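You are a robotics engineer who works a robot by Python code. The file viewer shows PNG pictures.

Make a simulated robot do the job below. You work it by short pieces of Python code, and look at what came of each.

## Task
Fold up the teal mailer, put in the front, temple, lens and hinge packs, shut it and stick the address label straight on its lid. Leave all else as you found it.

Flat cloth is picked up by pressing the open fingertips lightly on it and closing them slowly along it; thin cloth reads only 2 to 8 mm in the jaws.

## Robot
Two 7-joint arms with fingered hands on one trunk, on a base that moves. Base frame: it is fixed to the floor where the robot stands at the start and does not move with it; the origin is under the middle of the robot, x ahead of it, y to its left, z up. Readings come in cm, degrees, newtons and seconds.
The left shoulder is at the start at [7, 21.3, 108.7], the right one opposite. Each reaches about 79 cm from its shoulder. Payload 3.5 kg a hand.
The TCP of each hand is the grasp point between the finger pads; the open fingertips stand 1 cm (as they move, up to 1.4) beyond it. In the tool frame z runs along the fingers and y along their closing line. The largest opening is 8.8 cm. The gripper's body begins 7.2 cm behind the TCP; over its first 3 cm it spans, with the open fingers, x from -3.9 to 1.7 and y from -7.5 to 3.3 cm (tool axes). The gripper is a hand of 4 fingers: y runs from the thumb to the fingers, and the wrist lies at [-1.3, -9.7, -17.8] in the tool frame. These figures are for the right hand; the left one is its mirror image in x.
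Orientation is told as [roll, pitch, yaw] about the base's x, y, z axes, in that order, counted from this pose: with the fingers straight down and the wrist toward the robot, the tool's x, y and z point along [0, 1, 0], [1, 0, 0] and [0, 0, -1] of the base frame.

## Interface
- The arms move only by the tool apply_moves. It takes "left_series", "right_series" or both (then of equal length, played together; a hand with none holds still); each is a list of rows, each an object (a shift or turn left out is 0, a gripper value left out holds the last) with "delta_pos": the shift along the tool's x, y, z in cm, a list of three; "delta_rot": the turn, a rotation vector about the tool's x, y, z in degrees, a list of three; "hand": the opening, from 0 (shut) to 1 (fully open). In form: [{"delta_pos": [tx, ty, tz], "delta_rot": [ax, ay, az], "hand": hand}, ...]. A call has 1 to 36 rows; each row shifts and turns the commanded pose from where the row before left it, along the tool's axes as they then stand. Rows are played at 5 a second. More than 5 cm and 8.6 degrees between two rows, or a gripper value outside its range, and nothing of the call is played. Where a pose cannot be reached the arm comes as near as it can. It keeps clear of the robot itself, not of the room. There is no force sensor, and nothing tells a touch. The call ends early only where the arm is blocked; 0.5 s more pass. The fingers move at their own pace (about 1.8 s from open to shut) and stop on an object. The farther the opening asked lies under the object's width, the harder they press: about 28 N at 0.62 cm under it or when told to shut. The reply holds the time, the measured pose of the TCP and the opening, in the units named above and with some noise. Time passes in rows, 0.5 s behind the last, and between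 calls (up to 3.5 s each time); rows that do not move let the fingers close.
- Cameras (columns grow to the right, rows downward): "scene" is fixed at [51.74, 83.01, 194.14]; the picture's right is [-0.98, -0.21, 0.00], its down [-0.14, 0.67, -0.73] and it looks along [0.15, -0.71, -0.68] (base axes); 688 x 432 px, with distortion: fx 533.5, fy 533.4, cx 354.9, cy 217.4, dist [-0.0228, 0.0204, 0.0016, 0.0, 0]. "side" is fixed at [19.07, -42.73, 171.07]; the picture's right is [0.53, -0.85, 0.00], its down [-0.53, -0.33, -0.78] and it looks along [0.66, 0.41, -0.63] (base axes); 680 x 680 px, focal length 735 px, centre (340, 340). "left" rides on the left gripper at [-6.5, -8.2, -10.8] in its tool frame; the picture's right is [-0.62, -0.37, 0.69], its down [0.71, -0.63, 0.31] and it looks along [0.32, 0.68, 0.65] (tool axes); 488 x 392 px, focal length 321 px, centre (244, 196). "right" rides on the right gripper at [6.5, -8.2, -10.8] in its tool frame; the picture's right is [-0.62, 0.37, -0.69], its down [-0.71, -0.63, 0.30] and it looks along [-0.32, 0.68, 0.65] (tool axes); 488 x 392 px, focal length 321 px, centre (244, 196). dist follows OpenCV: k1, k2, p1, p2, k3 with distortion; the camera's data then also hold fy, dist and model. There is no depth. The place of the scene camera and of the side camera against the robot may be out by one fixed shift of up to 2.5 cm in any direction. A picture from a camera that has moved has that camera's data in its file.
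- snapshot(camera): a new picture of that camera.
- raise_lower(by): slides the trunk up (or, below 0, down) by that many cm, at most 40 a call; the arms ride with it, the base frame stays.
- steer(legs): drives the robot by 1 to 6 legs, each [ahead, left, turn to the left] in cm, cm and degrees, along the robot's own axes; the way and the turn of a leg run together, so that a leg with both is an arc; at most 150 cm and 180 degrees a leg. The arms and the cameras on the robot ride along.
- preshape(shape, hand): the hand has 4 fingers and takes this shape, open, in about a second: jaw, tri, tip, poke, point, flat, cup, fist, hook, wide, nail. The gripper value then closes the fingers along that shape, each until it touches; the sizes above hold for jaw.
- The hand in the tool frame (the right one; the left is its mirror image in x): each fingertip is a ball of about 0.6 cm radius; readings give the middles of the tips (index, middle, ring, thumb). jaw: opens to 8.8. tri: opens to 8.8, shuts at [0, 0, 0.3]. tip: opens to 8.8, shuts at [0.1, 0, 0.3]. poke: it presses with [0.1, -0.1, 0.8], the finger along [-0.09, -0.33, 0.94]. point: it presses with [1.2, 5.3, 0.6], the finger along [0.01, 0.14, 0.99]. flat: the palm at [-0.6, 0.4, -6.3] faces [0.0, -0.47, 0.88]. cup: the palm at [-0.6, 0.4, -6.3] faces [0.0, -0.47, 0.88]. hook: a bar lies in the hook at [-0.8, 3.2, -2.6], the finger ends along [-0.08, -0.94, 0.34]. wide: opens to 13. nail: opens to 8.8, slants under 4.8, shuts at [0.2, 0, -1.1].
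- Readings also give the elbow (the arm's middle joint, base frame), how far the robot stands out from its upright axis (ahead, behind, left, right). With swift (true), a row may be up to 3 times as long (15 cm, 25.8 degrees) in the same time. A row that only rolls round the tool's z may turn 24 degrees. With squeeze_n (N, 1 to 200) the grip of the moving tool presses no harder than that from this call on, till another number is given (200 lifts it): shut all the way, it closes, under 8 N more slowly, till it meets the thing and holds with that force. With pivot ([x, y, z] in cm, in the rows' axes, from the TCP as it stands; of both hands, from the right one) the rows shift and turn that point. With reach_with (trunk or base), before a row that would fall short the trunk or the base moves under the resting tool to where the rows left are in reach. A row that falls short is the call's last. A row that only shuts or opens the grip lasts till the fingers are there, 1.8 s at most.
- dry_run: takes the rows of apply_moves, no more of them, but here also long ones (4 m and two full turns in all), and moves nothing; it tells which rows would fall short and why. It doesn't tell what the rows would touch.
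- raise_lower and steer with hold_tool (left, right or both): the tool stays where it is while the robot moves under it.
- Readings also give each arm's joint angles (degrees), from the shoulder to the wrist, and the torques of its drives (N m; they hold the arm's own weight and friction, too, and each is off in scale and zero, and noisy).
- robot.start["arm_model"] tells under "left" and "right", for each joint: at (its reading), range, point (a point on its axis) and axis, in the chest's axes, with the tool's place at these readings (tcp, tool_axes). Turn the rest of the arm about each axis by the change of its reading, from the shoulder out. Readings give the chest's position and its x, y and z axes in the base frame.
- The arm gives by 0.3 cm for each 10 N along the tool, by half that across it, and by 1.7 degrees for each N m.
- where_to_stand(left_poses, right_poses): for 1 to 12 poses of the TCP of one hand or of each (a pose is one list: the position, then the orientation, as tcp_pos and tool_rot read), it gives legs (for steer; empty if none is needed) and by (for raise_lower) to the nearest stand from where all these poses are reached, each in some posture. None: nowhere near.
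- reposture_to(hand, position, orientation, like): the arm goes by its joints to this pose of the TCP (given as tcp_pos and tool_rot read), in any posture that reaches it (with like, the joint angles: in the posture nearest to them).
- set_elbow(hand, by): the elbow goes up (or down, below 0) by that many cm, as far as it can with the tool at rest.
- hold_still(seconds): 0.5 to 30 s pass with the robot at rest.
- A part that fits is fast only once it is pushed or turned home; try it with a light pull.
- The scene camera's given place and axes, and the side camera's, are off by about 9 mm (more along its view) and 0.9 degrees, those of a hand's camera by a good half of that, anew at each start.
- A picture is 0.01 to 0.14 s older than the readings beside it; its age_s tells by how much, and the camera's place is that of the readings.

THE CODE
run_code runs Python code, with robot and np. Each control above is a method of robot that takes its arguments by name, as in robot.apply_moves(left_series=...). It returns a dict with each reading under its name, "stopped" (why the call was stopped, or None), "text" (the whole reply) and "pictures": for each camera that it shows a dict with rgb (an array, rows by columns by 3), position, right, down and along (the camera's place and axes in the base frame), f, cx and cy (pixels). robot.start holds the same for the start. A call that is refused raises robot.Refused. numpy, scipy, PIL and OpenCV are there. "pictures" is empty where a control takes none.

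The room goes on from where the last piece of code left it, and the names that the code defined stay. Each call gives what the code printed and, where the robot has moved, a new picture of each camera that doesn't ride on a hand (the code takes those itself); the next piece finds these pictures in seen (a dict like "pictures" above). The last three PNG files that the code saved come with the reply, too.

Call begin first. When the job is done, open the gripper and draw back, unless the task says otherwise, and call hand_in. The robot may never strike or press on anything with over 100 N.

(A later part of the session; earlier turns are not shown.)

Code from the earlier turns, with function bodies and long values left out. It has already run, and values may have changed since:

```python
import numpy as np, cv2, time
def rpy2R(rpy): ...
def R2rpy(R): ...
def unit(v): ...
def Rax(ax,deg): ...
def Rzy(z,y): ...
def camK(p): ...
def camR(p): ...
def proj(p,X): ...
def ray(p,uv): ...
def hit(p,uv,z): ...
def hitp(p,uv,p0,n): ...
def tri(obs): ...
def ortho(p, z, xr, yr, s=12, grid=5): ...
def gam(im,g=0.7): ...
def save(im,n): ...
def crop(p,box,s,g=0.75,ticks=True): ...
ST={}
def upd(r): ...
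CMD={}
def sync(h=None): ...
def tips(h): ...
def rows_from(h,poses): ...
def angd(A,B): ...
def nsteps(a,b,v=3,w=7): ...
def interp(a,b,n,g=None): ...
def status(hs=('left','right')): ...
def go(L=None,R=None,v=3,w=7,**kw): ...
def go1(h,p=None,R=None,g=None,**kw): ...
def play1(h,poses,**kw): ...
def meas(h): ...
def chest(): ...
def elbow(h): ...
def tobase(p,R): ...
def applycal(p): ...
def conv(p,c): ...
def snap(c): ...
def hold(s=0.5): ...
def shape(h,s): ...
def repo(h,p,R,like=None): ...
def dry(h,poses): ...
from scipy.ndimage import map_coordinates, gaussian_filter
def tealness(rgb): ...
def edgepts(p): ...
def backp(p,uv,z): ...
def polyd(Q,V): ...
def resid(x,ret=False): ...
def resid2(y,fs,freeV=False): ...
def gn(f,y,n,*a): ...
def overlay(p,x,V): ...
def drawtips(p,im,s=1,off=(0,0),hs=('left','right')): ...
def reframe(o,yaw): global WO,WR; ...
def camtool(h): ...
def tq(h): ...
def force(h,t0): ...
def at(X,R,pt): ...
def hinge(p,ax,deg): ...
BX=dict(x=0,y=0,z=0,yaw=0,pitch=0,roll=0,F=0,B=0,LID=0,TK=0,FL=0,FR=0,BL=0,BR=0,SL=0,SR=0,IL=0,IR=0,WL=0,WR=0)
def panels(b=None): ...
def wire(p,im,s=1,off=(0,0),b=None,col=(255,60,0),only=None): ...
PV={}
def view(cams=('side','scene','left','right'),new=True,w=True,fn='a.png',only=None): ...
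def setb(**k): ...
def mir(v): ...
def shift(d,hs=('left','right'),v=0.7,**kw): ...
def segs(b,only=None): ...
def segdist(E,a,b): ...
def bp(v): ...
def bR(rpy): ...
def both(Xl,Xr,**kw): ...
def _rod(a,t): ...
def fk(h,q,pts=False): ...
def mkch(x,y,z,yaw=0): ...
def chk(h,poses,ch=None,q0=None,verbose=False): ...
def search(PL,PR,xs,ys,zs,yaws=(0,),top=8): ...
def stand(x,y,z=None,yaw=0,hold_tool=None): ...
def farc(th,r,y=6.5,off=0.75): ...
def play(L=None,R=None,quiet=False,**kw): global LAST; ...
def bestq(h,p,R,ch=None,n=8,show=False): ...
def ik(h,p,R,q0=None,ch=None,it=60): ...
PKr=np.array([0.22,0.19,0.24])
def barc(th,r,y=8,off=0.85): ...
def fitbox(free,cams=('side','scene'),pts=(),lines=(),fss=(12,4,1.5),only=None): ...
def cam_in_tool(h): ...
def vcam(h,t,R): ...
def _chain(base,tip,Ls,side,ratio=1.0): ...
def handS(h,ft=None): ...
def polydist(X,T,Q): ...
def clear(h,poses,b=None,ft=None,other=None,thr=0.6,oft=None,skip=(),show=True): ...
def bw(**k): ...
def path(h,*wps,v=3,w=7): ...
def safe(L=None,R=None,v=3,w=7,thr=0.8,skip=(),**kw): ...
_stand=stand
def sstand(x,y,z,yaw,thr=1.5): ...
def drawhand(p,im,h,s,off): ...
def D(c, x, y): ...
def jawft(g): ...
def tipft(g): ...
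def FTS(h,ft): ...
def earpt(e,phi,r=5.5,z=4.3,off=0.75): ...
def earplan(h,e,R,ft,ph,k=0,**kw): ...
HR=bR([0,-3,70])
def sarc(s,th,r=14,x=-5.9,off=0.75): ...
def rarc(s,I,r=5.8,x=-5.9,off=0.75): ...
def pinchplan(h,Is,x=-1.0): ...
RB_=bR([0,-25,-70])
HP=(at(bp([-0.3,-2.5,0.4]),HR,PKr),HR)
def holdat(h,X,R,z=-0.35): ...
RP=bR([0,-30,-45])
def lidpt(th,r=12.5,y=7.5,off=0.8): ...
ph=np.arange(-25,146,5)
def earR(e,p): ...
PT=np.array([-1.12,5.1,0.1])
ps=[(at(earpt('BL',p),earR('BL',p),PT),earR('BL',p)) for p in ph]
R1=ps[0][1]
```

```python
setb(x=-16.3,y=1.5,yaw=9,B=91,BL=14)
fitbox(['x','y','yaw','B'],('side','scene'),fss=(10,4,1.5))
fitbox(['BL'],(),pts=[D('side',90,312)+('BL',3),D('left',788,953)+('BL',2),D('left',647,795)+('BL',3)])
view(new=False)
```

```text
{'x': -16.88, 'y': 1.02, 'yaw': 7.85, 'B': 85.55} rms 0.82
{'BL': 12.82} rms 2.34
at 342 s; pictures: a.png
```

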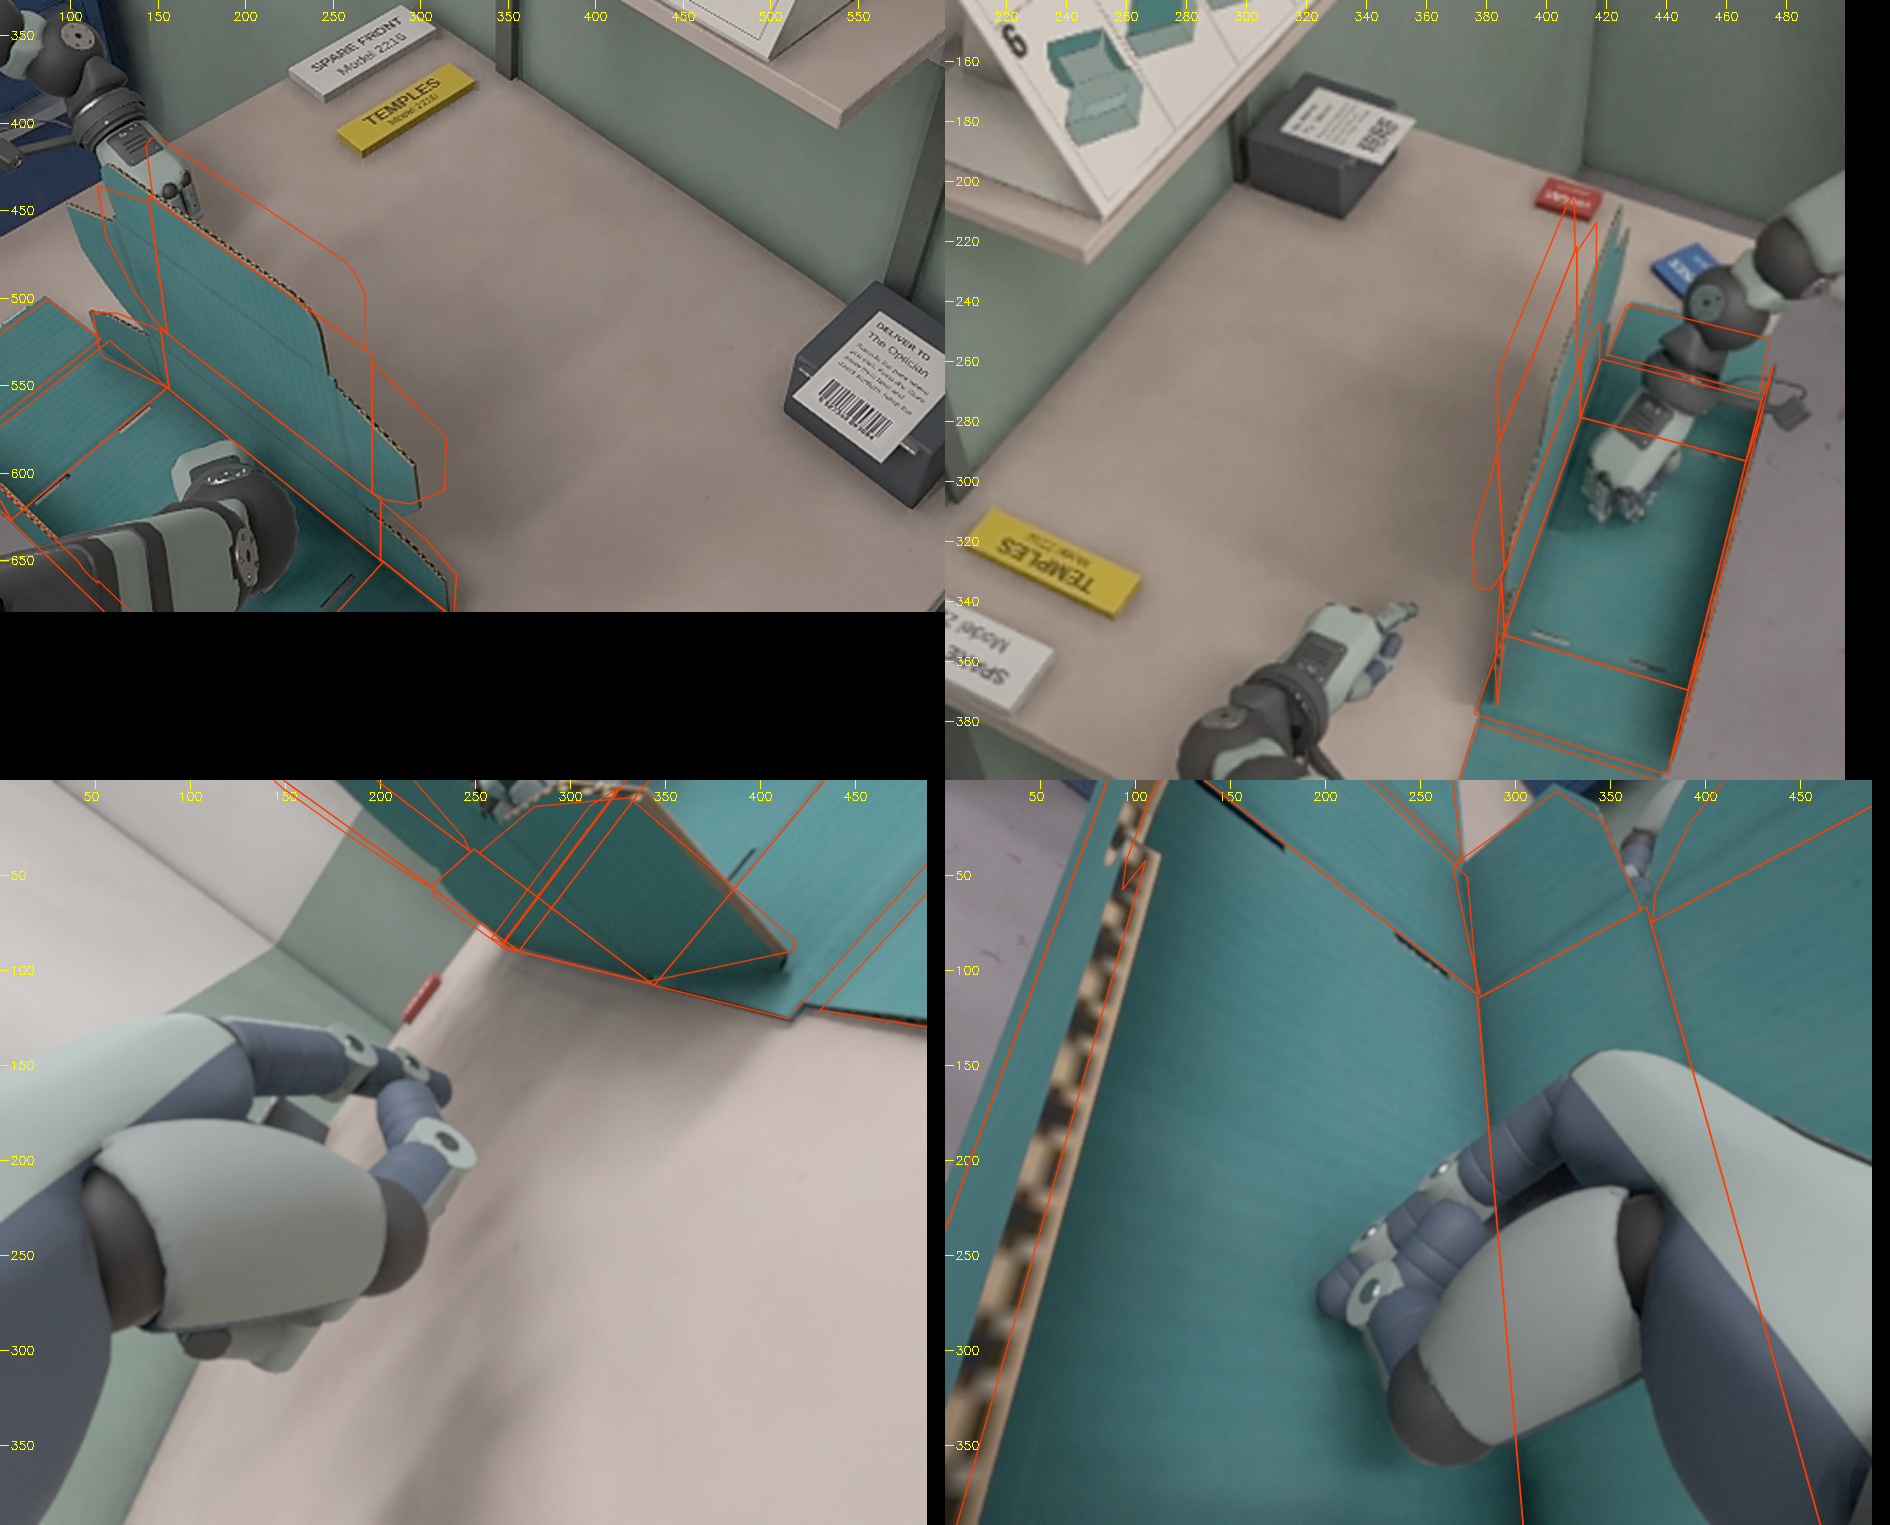

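```python
def classmap(p):
    if 'cls' not in p:
        t=gaussian_filter(tealness(p['rgb']),0.6); br=p['rgb'][...,0]/255.
        p['cls']=np.clip((t-0.2)/0.2,0,1)-np.clip((-t-0.02)/0.08,0,1)*(br>0.22)
    return p['cls']
def silh(p,b):
    m=np.zeros(p['rgb'].shape[:2],np.uint8)
    for n,(T,Q) in panels(b).items():
        z=(Q-p['position'])@p['along']
        if z.max()<1.5: continue
        if z.min()<1.5:
            out=[]
            for i in range(len(Q)):
                j=(i+1)%len(Q)
                if z[i]>=1.5: out.append(Q[i])
                if (z[i]>=1.5)!=(z[j]>=1.5): out.append(Q[i]+(Q[j]-Q[i])*(1.5-z[i])/(z[j]-z[i]))
            Q=np.array(out)
        cv2.fillPoly(m,[np.round(np.clip(proj(p,Q),-8000,8000)*16).astype(np.int32)],255,cv2.LINE_AA,4)
    return m
def sscore(b,cams): return sum((silh(PV[c],b)*classmap(PV[c])).sum()/255*(0.1 if c in('left','right') else 1) for c in cams)
def sfit(free,cams=('side','scene'),big=1.0):
    b=dict(BX); best=sscore(b,cams); un={k:(1 if k in 'xyz' else 2.5 if k in('yaw','pitch','roll') else 5) for k in free}
    for st in(big,0.5,0.25,0.12,0.06,0.03):
        for it in range(6):
            imp=False
            dirs=[{k:1} for k in free]+[{a:1,c:s} for i,a in enumerate(free) for c in free[i+1:] for s in(1,-1) if st<=0.25 and it==1]
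            for d in dirs:
                for s in(1,-1):
                    while True:
                        b2=dict(b)
                        for k,v in d.items(): b2[k]+=s*st*un[k]*v
                        v=sscore(b2,cams)
                        if v>best+0.05: best=v;b=b2;imp=True
                        else: break
            if not imp and it>0: break
    BX.update({k:round(float(b[k]),2) for k in free}); print({k:BX[k] for k in free})
t=time.time(); setb(B=92); sfit(['x','y','yaw','B']); print(time.time()-t)
view(new=False)
```

```text
{'x': -17.01, 'y': 1.21, 'yaw': 7.67, 'B': 93.25}
2.1712353229522705
at 342 s; pictures: a.png
```

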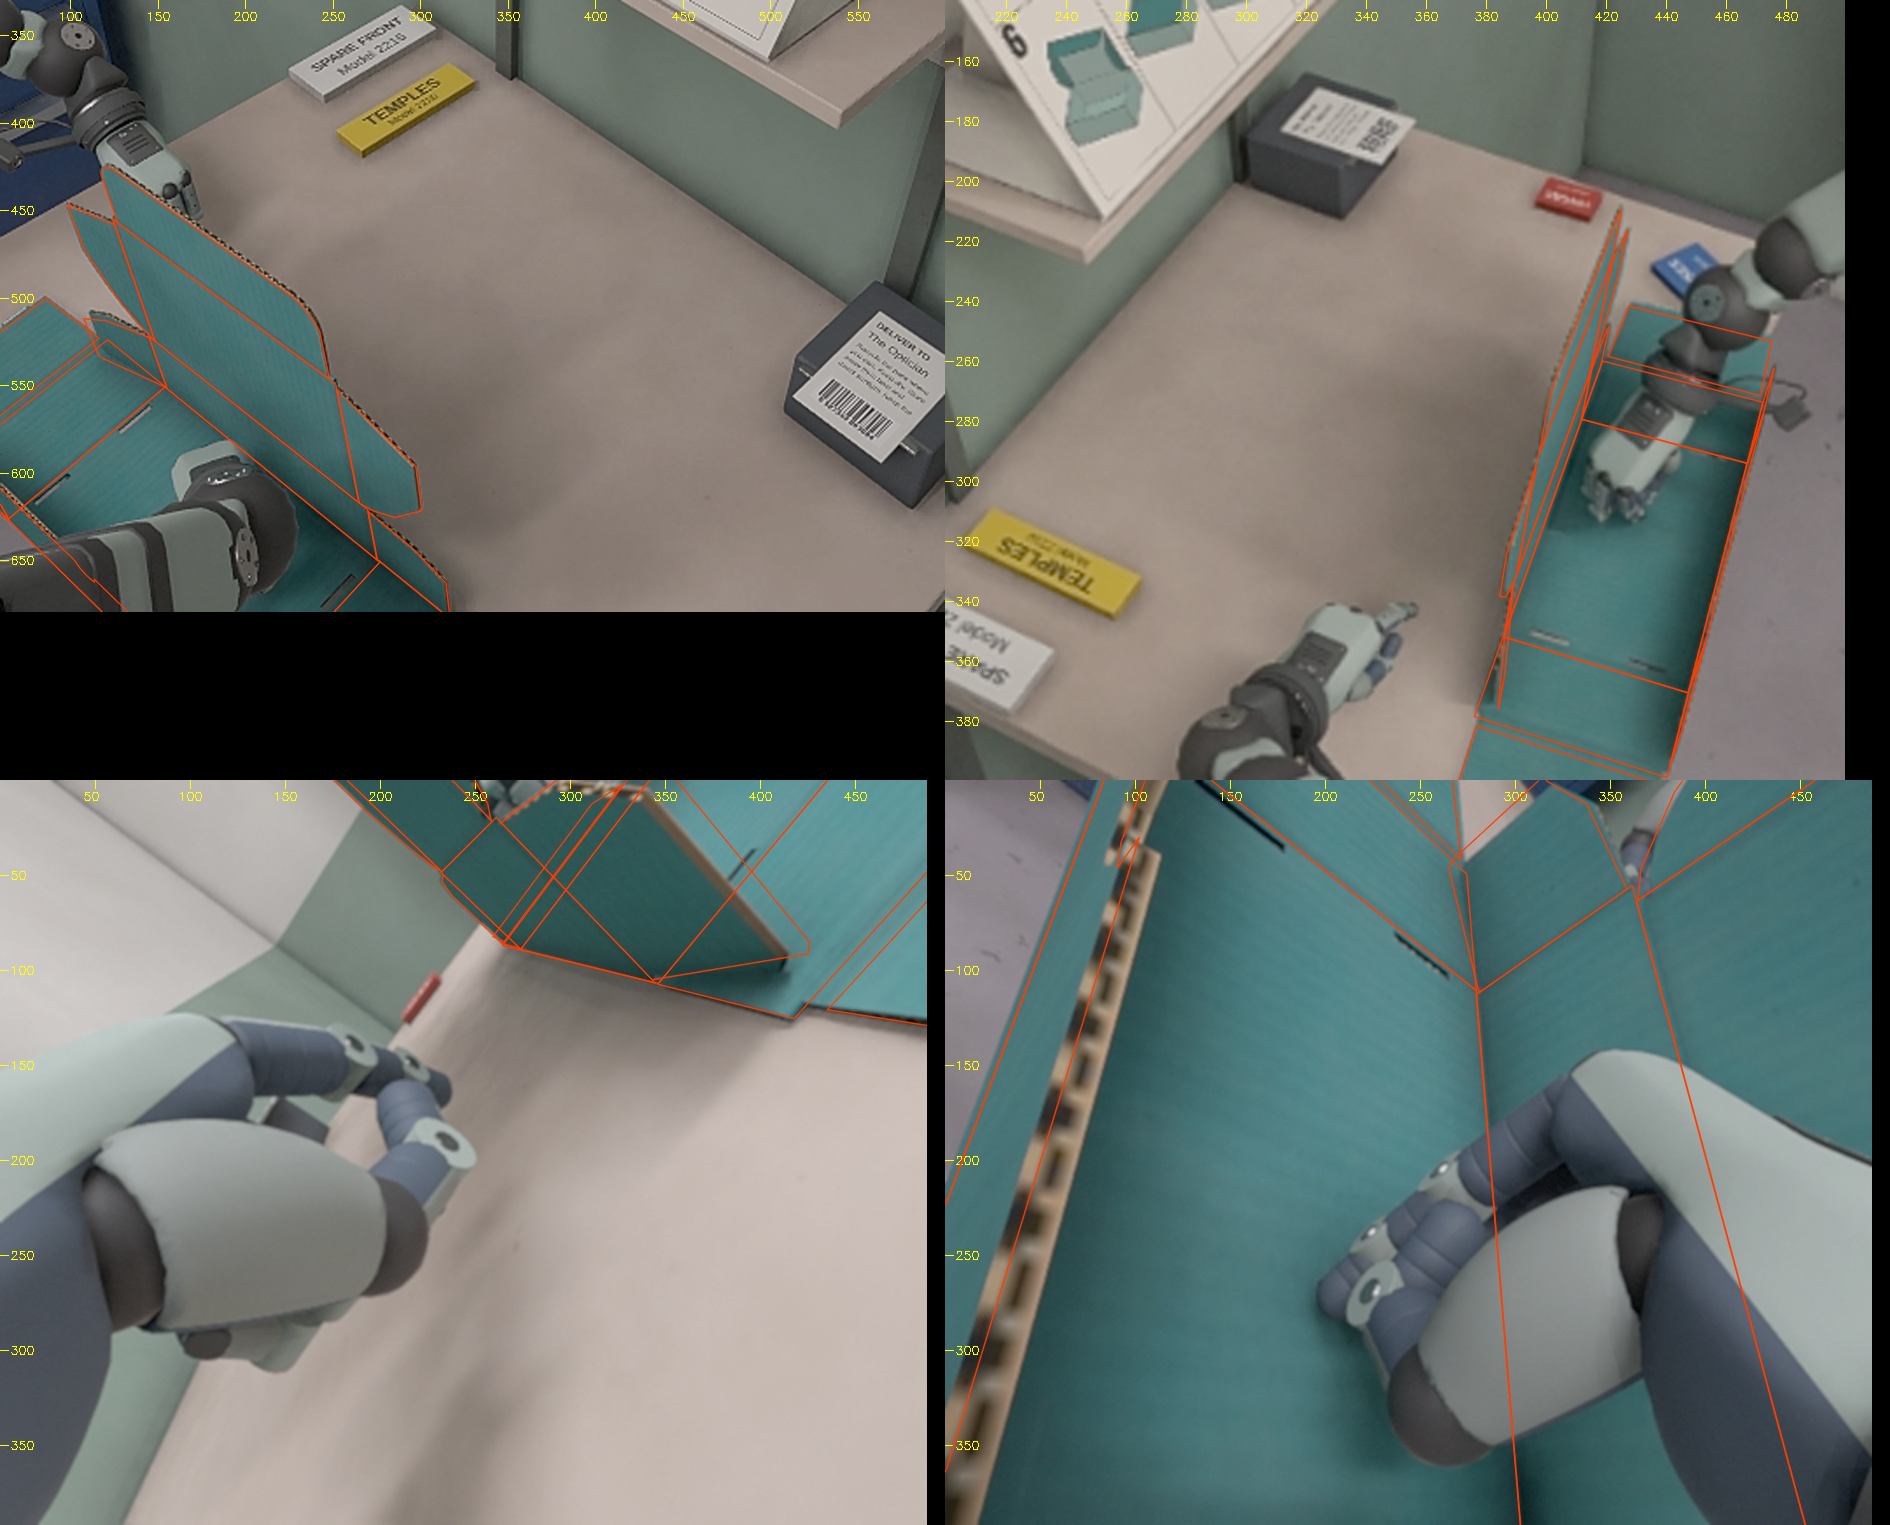

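```python
setb(BL=9)
go1('right',CMD['right'][0]+[0,0,3],v=1,quiet=True); hold(0.5); print(ST['right_fingertips'][0])
HR=bR([0,-14,82]); 
safe(R=[(at(bp([1,-0.5,2]),HR,PKr),HR)],thr=0.3); holdat('right',[1,-0.5],HR,-0.3)
RP=bR([0,-30,-45])
safe(L=[(at(bp([9,25,9]),RB_,PT),bR([0,-25,-80])),(at(bp([1,23,13]),RP,PT),RP),(at(bp([1,14,13]),RP,PT),RP),(at(lidpt(100,y=8.5),RP,PT),RP)])
go1('left',at(lidpt(83,y=8.5),RP,PT),v=0.6,quiet=True); go1('left',at(lidpt(102,y=8.5),RP,PT),v=1,quiet=True)
setb(B=84); view(); sfit(['x','y','yaw','B'],big=0.5); view(new=False)
def earR(e,p):
    s=1 if e[1]=='L' else -1
    return bR([0,-12,-s*(np.interp(p,[0,90],[88,68]) if e[0]=='B' else 90)])
ph=np.arange(-10,146,5)
ps=[(at(earpt('BL',p,z=1.7),earR('BL',p),PT),earR('BL',p)) for p in ph]
clear('left',ps,[bw(BL=max(9,p),B=88) for p in ph]); chk('left',ps[::8],None,None,True)
```

```text
[0.27, -0.03, 0.27]
R pos [-15.51   0.72   2.02] rpy [  0.1 -13.9  89.6] err [0.23 0.12 0.  ] 0.1deg w 0.03 q [  98.   24.   32.   73.  -16.  -49. -104.]
hold [-6.12 -1.75 25.64] [-15.88   0.85   0.63]
NOTE {'left hand out of reach, approached as far as the arm can': 'row 11 (row 11: joint 4 at its end (1 is at the shoulder); short by 1.3 cm and 4.0 degrees)'}
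STOPPED None
L pos [-21.09  28.41   9.97] rpy [  0.  -29.6 -41. ] err [-4.52 14.58  0.55] 3.7deg w 0.0 q [  80.   82.   54.  144.  -23.   32. -120.]
R pos [-15.66   0.74   0.79] rpy [ -0.3 -14.4  89.8] err [0.1  0.1  1.04] 0.5deg w 0.03 q [  95.   24.   33.   69.  -17.  -50. -104.]
Traceback (most recent call last):
  File "code66", line 7, in <module>
    safe(L=[(at(bp([9,25,9]),RB_,PT),bR([0,-25,-80])),(at(bp([1,23,13]),RP,PT),RP),(at(bp([1,14,13]),RP,PT),RP),(at(lidpt(100,y=8.5),RP,PT),RP)])
    ~~~~^^^^^^^^^^^^^^^^^^^^^^^^^^^^^^^^^^^^^^^^^^^^^^^^^^^^^^^^^^^^^^^^^^^^^^^^^^^^^^^^^^^^^^^^^^^^^^^^^^^^^^^^^^^^^^^^^^^^^^^^^^^^^^^^^^^^^^^^^
  File "code29", line 17, in play
    print('STOPPED',r['stopped']); status(); sync(); raise RuntimeError('stopped')
                                                     ^^^^^^^^^^^^^^^^^^^^^^^^^^^^^
RuntimeError: stopped
at 350 s; pictures: scene, side
```

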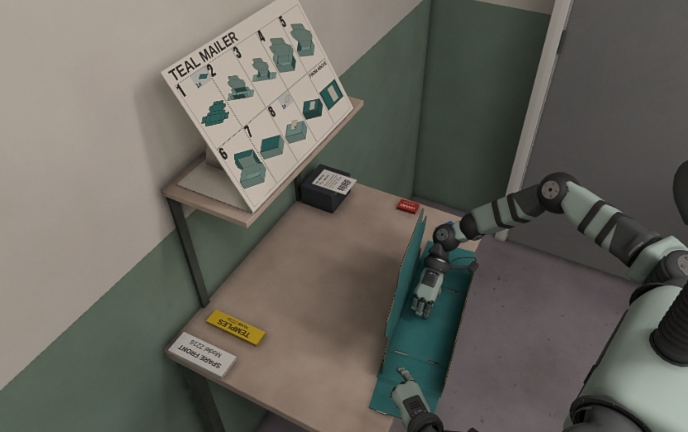

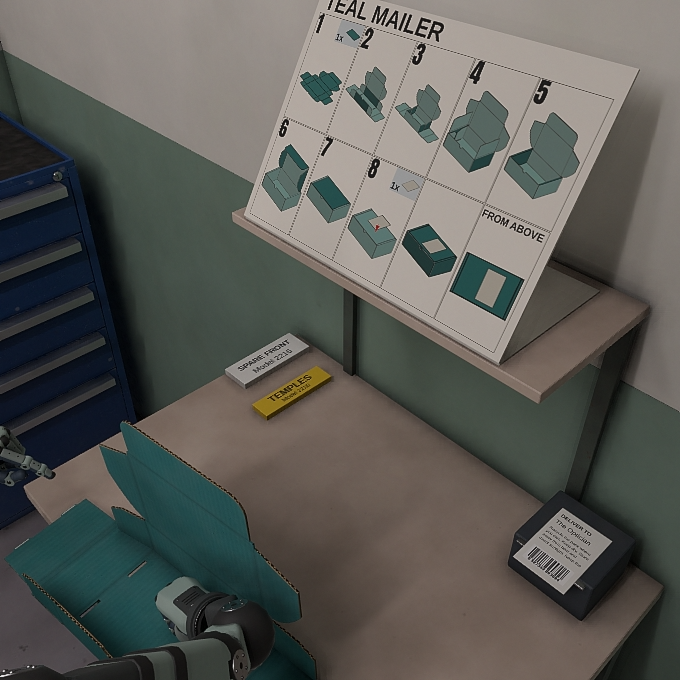

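```python
import re
CMD['right']=(at(bp([1,-0.5,-0.3]),HR,FTS('right','poke')[0]),HR)
def play(L=None,R=None,quiet=False,check=True,**kw):
    n=max(len(L or []),len(R or []))
    if L and len(L)<n: L=L+[(L[-1][0],L[-1][1],None)]*(n-len(L))
    if R and len(R)<n: R=R+[(R[-1][0],R[-1][1],None)]*(n-len(R))
    global LAST,DRY
    for i in range(0,n,36):
        a={}; S={h:s[i:i+36] for h,s in(('left',L),('right',R)) if s}
        for h,s in S.items(): a[h+'_series']=rows_from(h,s)
        if check and len(next(iter(S.values())))>3:
            DRY=robot.dry_run(**a)
            if 'short' in DRY['text']: print('DRY',DRY['text'][:600]); raise RuntimeError('dry run falls short, not moved')
        r=upd(robot.apply_moves(**a,**kw)); LAST=r
        ex={k:v for k,v in r.items() if k not in robot.start and 'allow a turn' not in k}
        if ex: print('NOTE',ex)
        short=[k for k in ex if 'out of reach' in k]
        if r['stopped'] or short:
            print('STOPPED',r['stopped'])
            for h in S: sync(h)
            if short and not r['stopped']:
                k=int(re.search(r'row (\d+)',ex[short[0]]).group(1))
                for h,s in S.items():
                    if not any(q.startswith(h) for q in short): CMD[h]=(np.array(s[k-1][0],float),s[k-1][1])
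            status(); raise RuntimeError('stopped')
        for h,s in S.items(): CMD[h]=(np.array(s[-1][0],float),s[-1][1])
    if not quiet: status([h for h,s in(('left',L),('right',R)) if s])
    return r
RP=bR([0,-22,-58])
safe(L=[(at(bp([2.5,20,13]),RP,PT),RP),(at(lidpt(100,y=8.5),RP,PT),RP)]); print(DRY['text'])
go1('left',at(lidpt(83,y=8.5),RP,PT),v=0.6,quiet=True); go1('left',at(lidpt(102,y=8.5),RP,PT),v=1,quiet=True)
setb(B=84); view(); sfit(['x','y','yaw','B'],big=0.5); view(new=False)
def earR(e,p):
    s=1 if e[1]=='L' else -1
    return bR([0,-12,-s*(np.interp(p,[0,90],[88,68]) if e[0]=='B' else 90)])
ph=np.arange(-10,146,5)
ps=[(at(earpt('BL',p,z=1.7),earR('BL',p),PT),earR('BL',p)) for p in ph]
clear('left',ps,[bw(BL=max(9,p),B=88) for p in ph]); chk('left',ps[::8],None,None,True)
```

```text
left WL-palm 0.6@5; WL-ring 0.4@5
Traceback (most recent call last):
  File "code67", line 31, in <module>
    safe(L=[(at(bp([2.5,20,13]),RP,PT),RP),(at(lidpt(100,y=8.5),RP,PT),RP)]); print(DRY['text'])
    ~~~~^^^^^^^^^^^^^^^^^^^^^^^^^^^^^^^^^^^^^^^^^^^^^^^^^^^^^^^^^^^^^^^^^^^^
RuntimeError: not clear, nothing moved
at 350 s; pictures: none, as the robot has not moved
```

```python
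RP=bR([0,-22,-50])
safe(L=[(at(bp([2.5,19,13]),RP,PT),RP),(at(lidpt(100,y=8.5),RP,PT),RP)],thr=0.5); print(DRY['text'])
go1('left',at(lidpt(83,y=8.5),RP,PT),v=0.6,quiet=True); go1('left',at(lidpt(102,y=8.5),RP,PT),v=1,quiet=True)
setb(B=84); view(); sfit(['x','y','yaw','B'],big=0.5); view(new=False)
def earR(e,p):
    s=1 if e[1]=='L' else -1
    return bR([0,-12,-s*(np.interp(p,[0,90],[88,68]) if e[0]=='B' else 90)])
ph=np.arange(-10,146,5)
ps=[(at(earpt('BL',p,z=1.7),earR('BL',p),PT),earR('BL',p)) for p in ph]
clear('left',ps,[bw(BL=max(9,p),B=88) for p in ph]); chk('left',ps[::8],None,None,True)
```

```text
L pos [-16.71  14.03  10.  ] rpy [  0.4 -22.1 -42.6] err [-0.25 -0.24 -0.06] 0.4deg w 0.0 q [ 89.  44.  67. 128.  12.  51. -75.]
every row is in reach
left fingertips at the last pose, as now bent (base frame): [[56.4, 11.3, 94.2], [54.1, 18.5, 96.4], [55.0, 19.5, 96.8], [54.3, 14.0, 95.3]]
{'x': -16.94, 'y': 1.37, 'yaw': 7.59, 'B': 83.4}
left BL-index -0.2@4; BL-indextip -0.2@5
  l [-9.8 24.4  0.6] q [  92.   46.   51.   89.    5.  -20. -106.] score 55.2 elbow [-27.  54.  34.] wrist [-11.  38.  16.]
  l [-14.2  23.8   0.6] q [  93.   51.   49.  104.    4.   -5. -103.] score 40.3 elbow [-28.  56.  35.] wrist [-17.  37.  16.]
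  l [-17.4  20.8   0.6] q [ 90.  50.  51. 114.   3.  14. -97.] score 29.9 elbow [-28.  56.  34.] wrist [-22.  33.  16.]
  l [-17.8  16.9   0.6] q [ 87.  44.  55. 114.   5.  24. -91.] score 29.7 elbow [-26.  53.  33.] wrist [-23.  29.  16.]
at 355 s; pictures: scene, side, a.png
```

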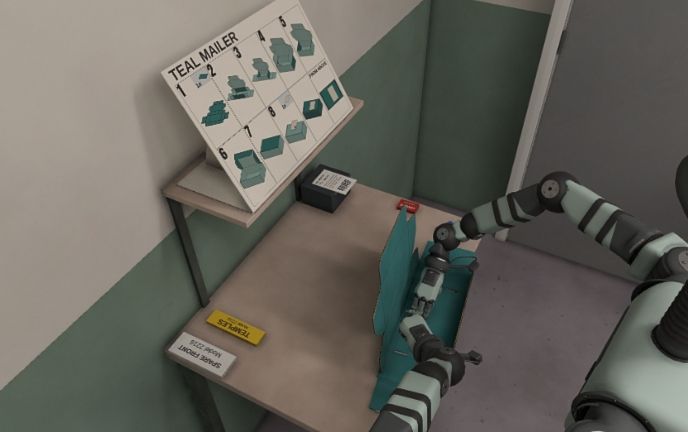

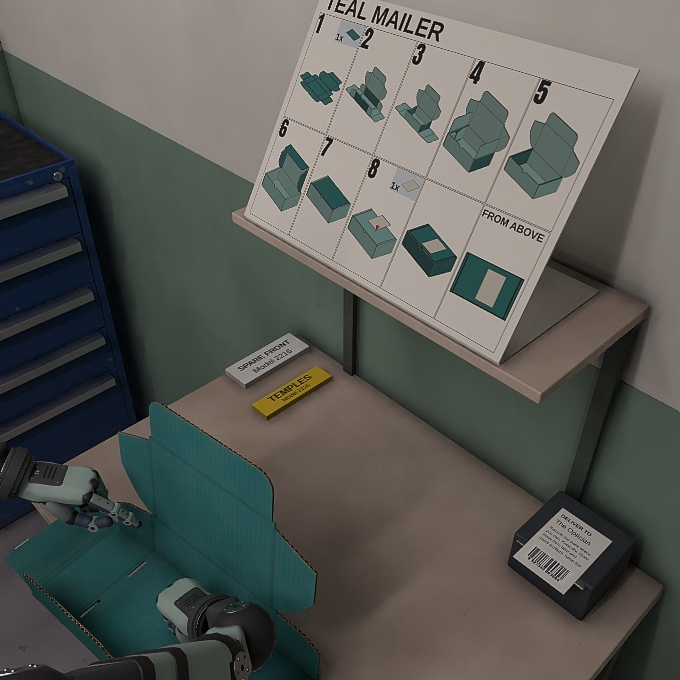

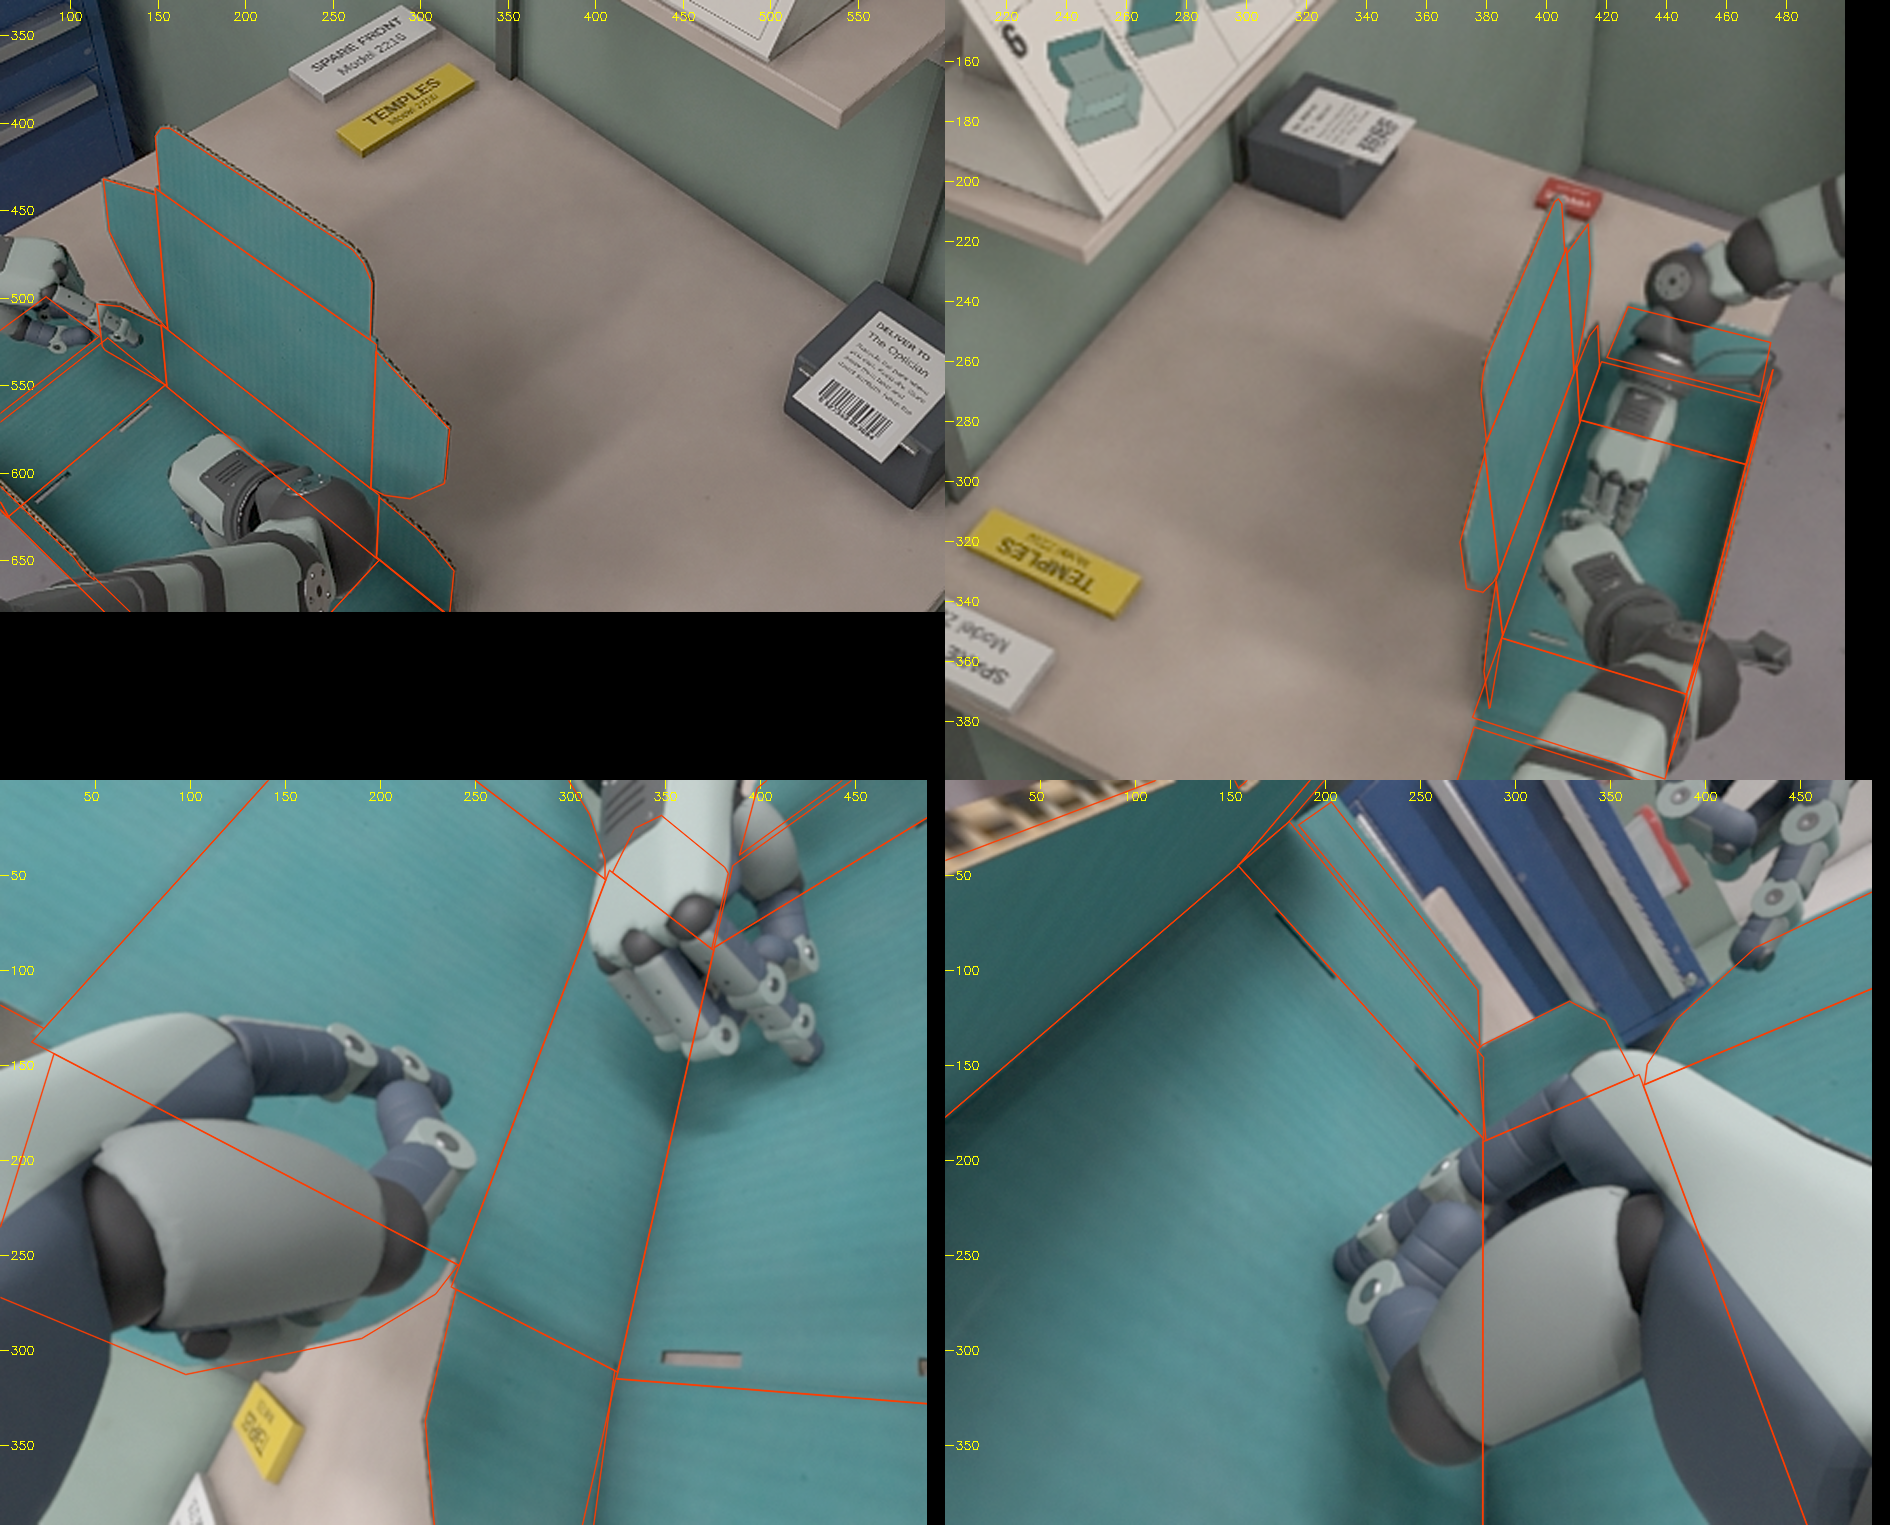

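```python
def earR(e,p):
    s=1 if e[1]=='L' else -1; sx=1 if e[0]=='B' else -1
    ro=np.interp(p,[10,50],[12,0])*sx
    yw=np.interp(p,[10,90],[90,68]) if e[0]=='B' else np.interp(p,[10,90],[85,90])
    return Rax([0,0,1],BX['yaw'])@Rax([0,1,0],ro)@rpy2R([0,-12,-s*yw])
def earposes(h,e,ph,z=1.5,r=5.6):
    P=PT*[1 if h=='left' else -1,1,1]
    return [(at(earpt(e,p,z=z,r=r),earR(e,p),P),earR(e,p)) for p in ph]
ph=np.arange(-10,151,5); ps=earposes('left','BL',ph); R1=ps[0][1]
clear('left',ps,[bw(BL=max(9,p)) for p in ph])
safe(L=[(at(bp([2.5,19,12]),RP,PT),RP),(at(bp([4,23.5,6]),R1,PT),bR([0,-12,-80])),(at(bp([9.5,22,2.5]),R1,PT),R1),ps[0]],thr=0.3); tl=tq('left')
play1('left',ps[:11]); print(force('left',tl))
setb(BL=38); view(); sfit(['x','y','yaw','B'],big=0.5); view(new=False)
```

```text
left BL-index -0.3@12; BL-indextip -0.3@5
L pos [-10.    24.49   0.23] rpy [-12.1 -11.4 -79.9] err [-0.12 -0.01  0.07] 0.4deg w 0.0 q [  86.   44.   59.   78.   14.  -35. -104.]
L pos [-14.94  23.27   0.34] rpy [ -3.1 -11.6 -73.5] err [ 0.12 -0.03 -0.01] 0.1deg w 8.04 q [  84.   54.   62.  104.   13.   -6. -105.]
[3.39 3.54 1.74]
{'x': -16.84, 'y': 1.34, 'yaw': 7.84, 'B': 88.1}
at 362 s; pictures: scene, side, a.png
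```

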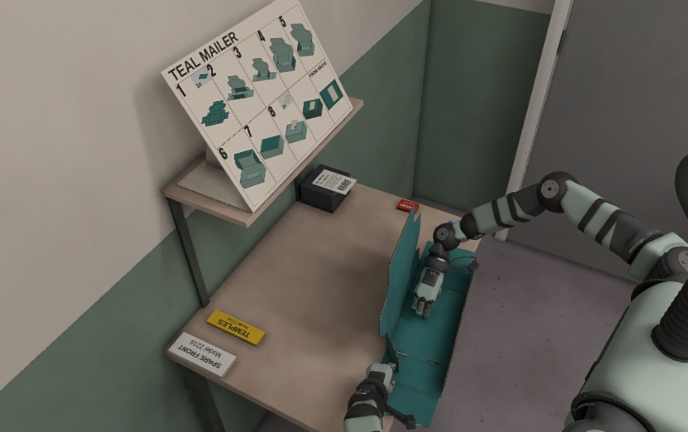

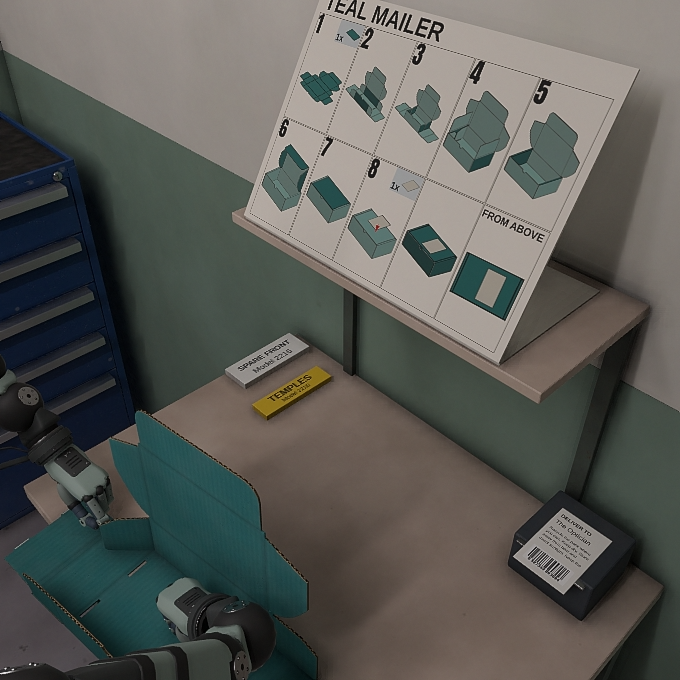

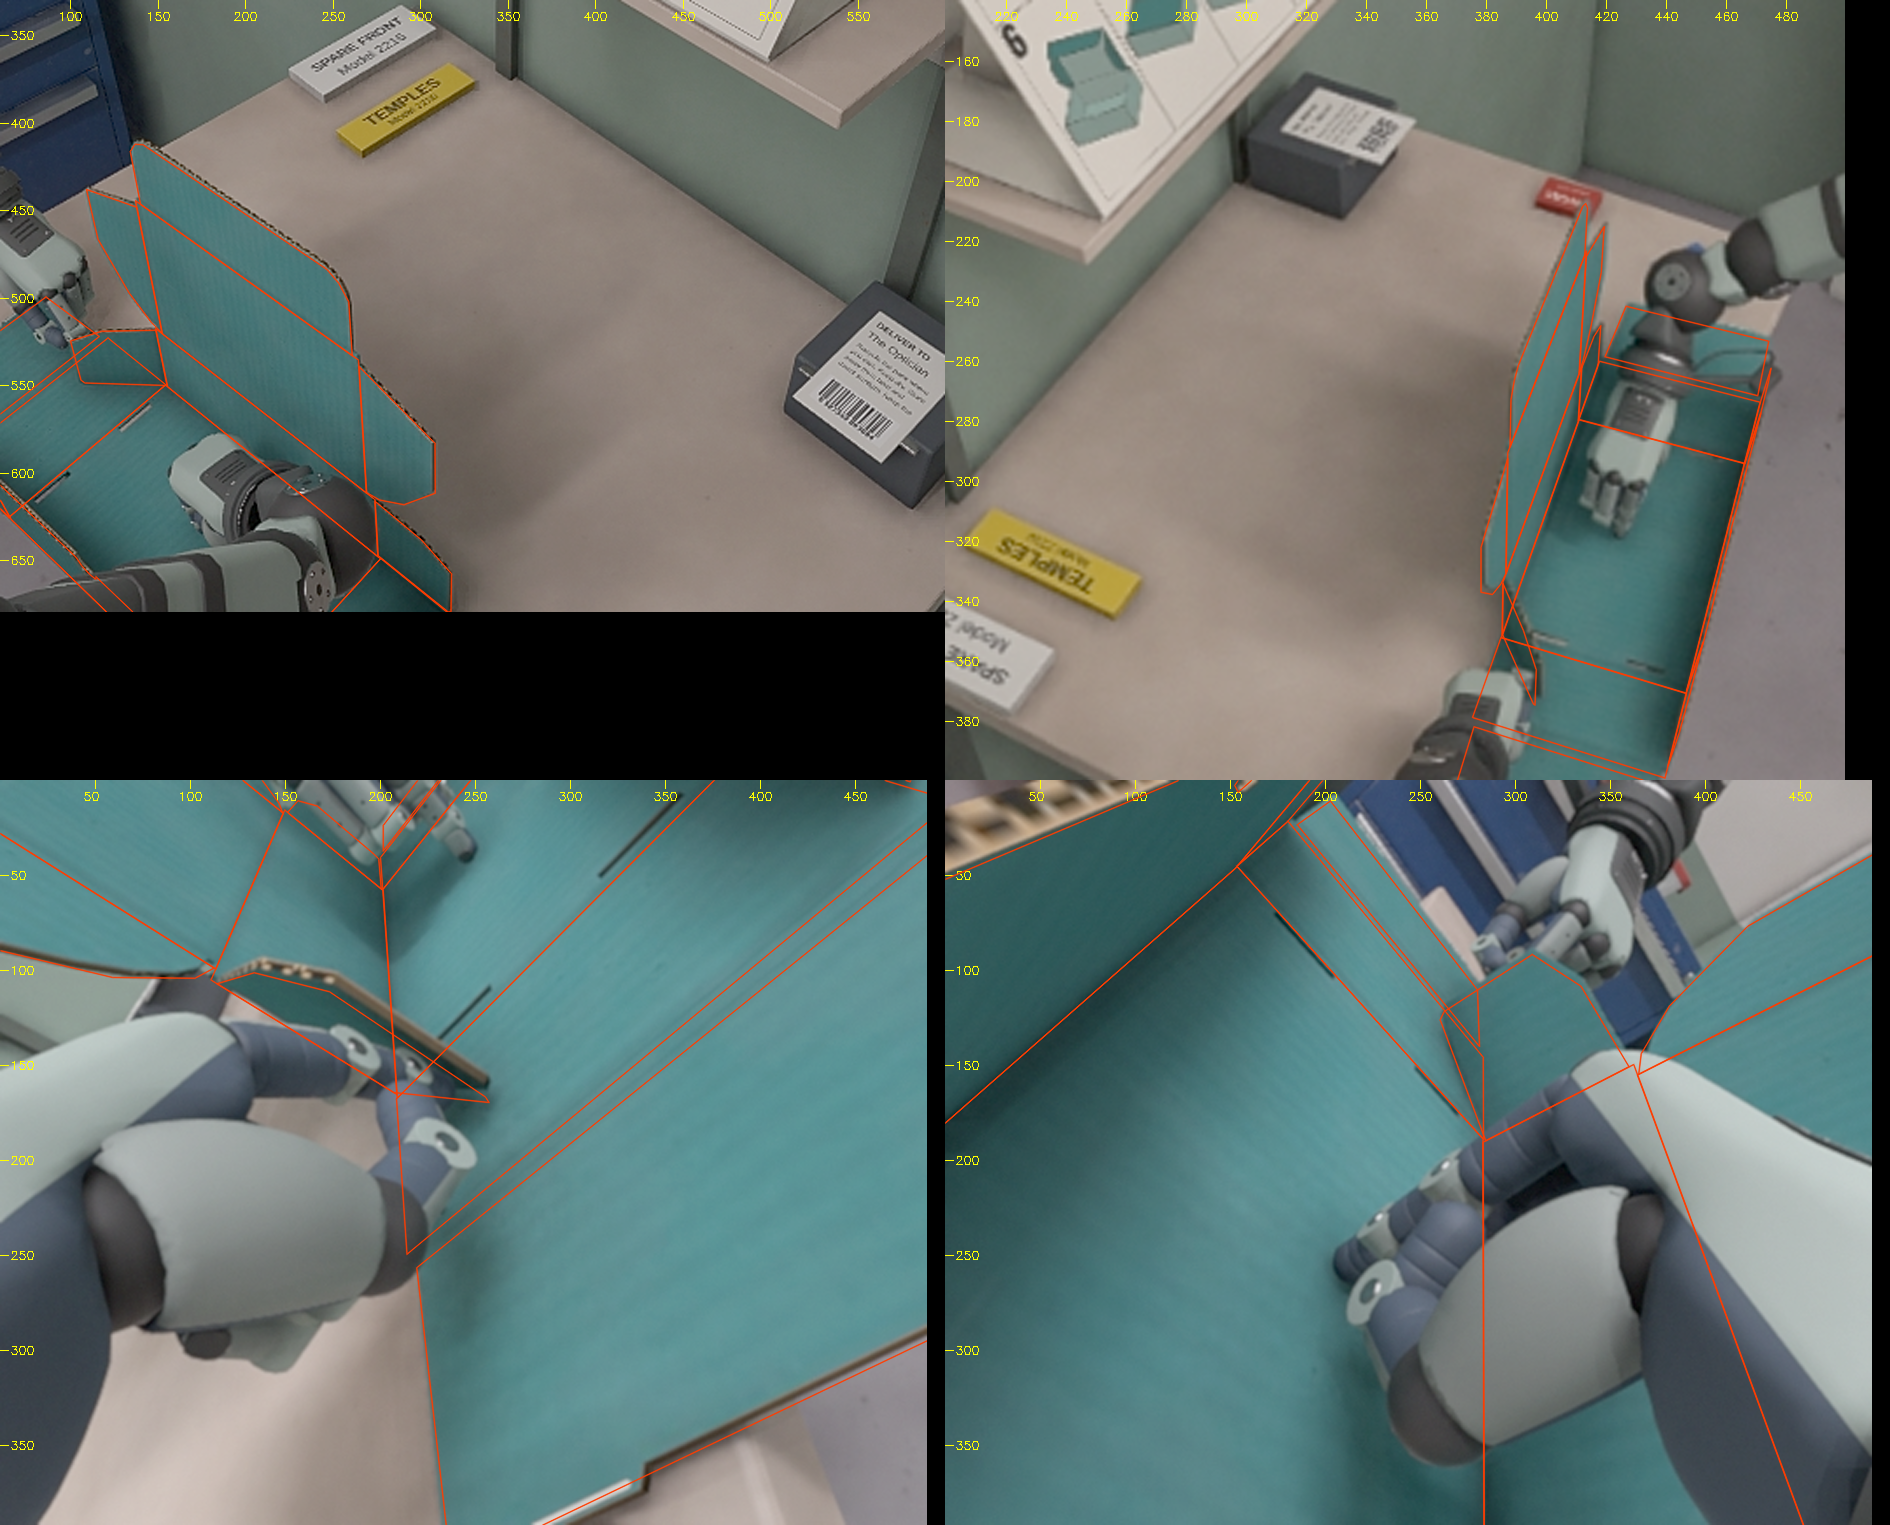

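```python
def sweep(h,ps,n=4,fmax=9):
    t=tq(h)
    for i in range(0,len(ps),n):
        play1(h,ps[i:i+n],quiet=True,check=False); e=meas(h)[0]-CMD[h][0]; a=angd(meas(h)[1],CMD[h][1])
        print(i+n,'err',e,'%.1f'%a,'F',force(h,t),end=' | ')
        if np.linalg.norm(e)>0.75 or a>1.3: print('HIGH LOAD'); return False
    print(); return True
ok=sweep('left',ps[11:32])
setb(BL=145); view(fn='b.png')
if ok:
    play1('left',ps[17:31][::-1]); hold(0.5); setb(BL=100); view(); sfit(['x','y','yaw','B'],big=0.5); view(new=False)
```

```text
4 err [0.12 0.15 0.18] 0.4 F [ 1.21 -1.01 -0.62] | 8 err [-0.01 -0.05 -0.02] 0.5 F [ 3.13 -2.45 -2.44] | 12 err [-0.05 -0.09 -0.15] 0.5 F [ 2.99 -4.05 -4.02] | 16 err [-0.03 -0.01 -0.03] 0.6 F [ 1.02 -3.13 -2.52] | 20 err [ 0.14 -0.05 -0.15] 0.6 F [-1.52 -1.33 -1.83] | 24 err [-0.09  0.08  0.04] 0.7 F [-6.05  3.03  3.43] | 
L pos [-17.38  20.38   0.21] rpy [  0.2 -11.9 -64.5] err [ 0.31  0.06 -0.16] 0.2deg w 0.0 q [  83.   52.   61.  114.    8.   16. -100.]
{'x': -16.84, 'y': 1.31, 'yaw': 7.76, 'B': 85.6}
at 372 s; pictures: scene, side, b.png, a.png
```

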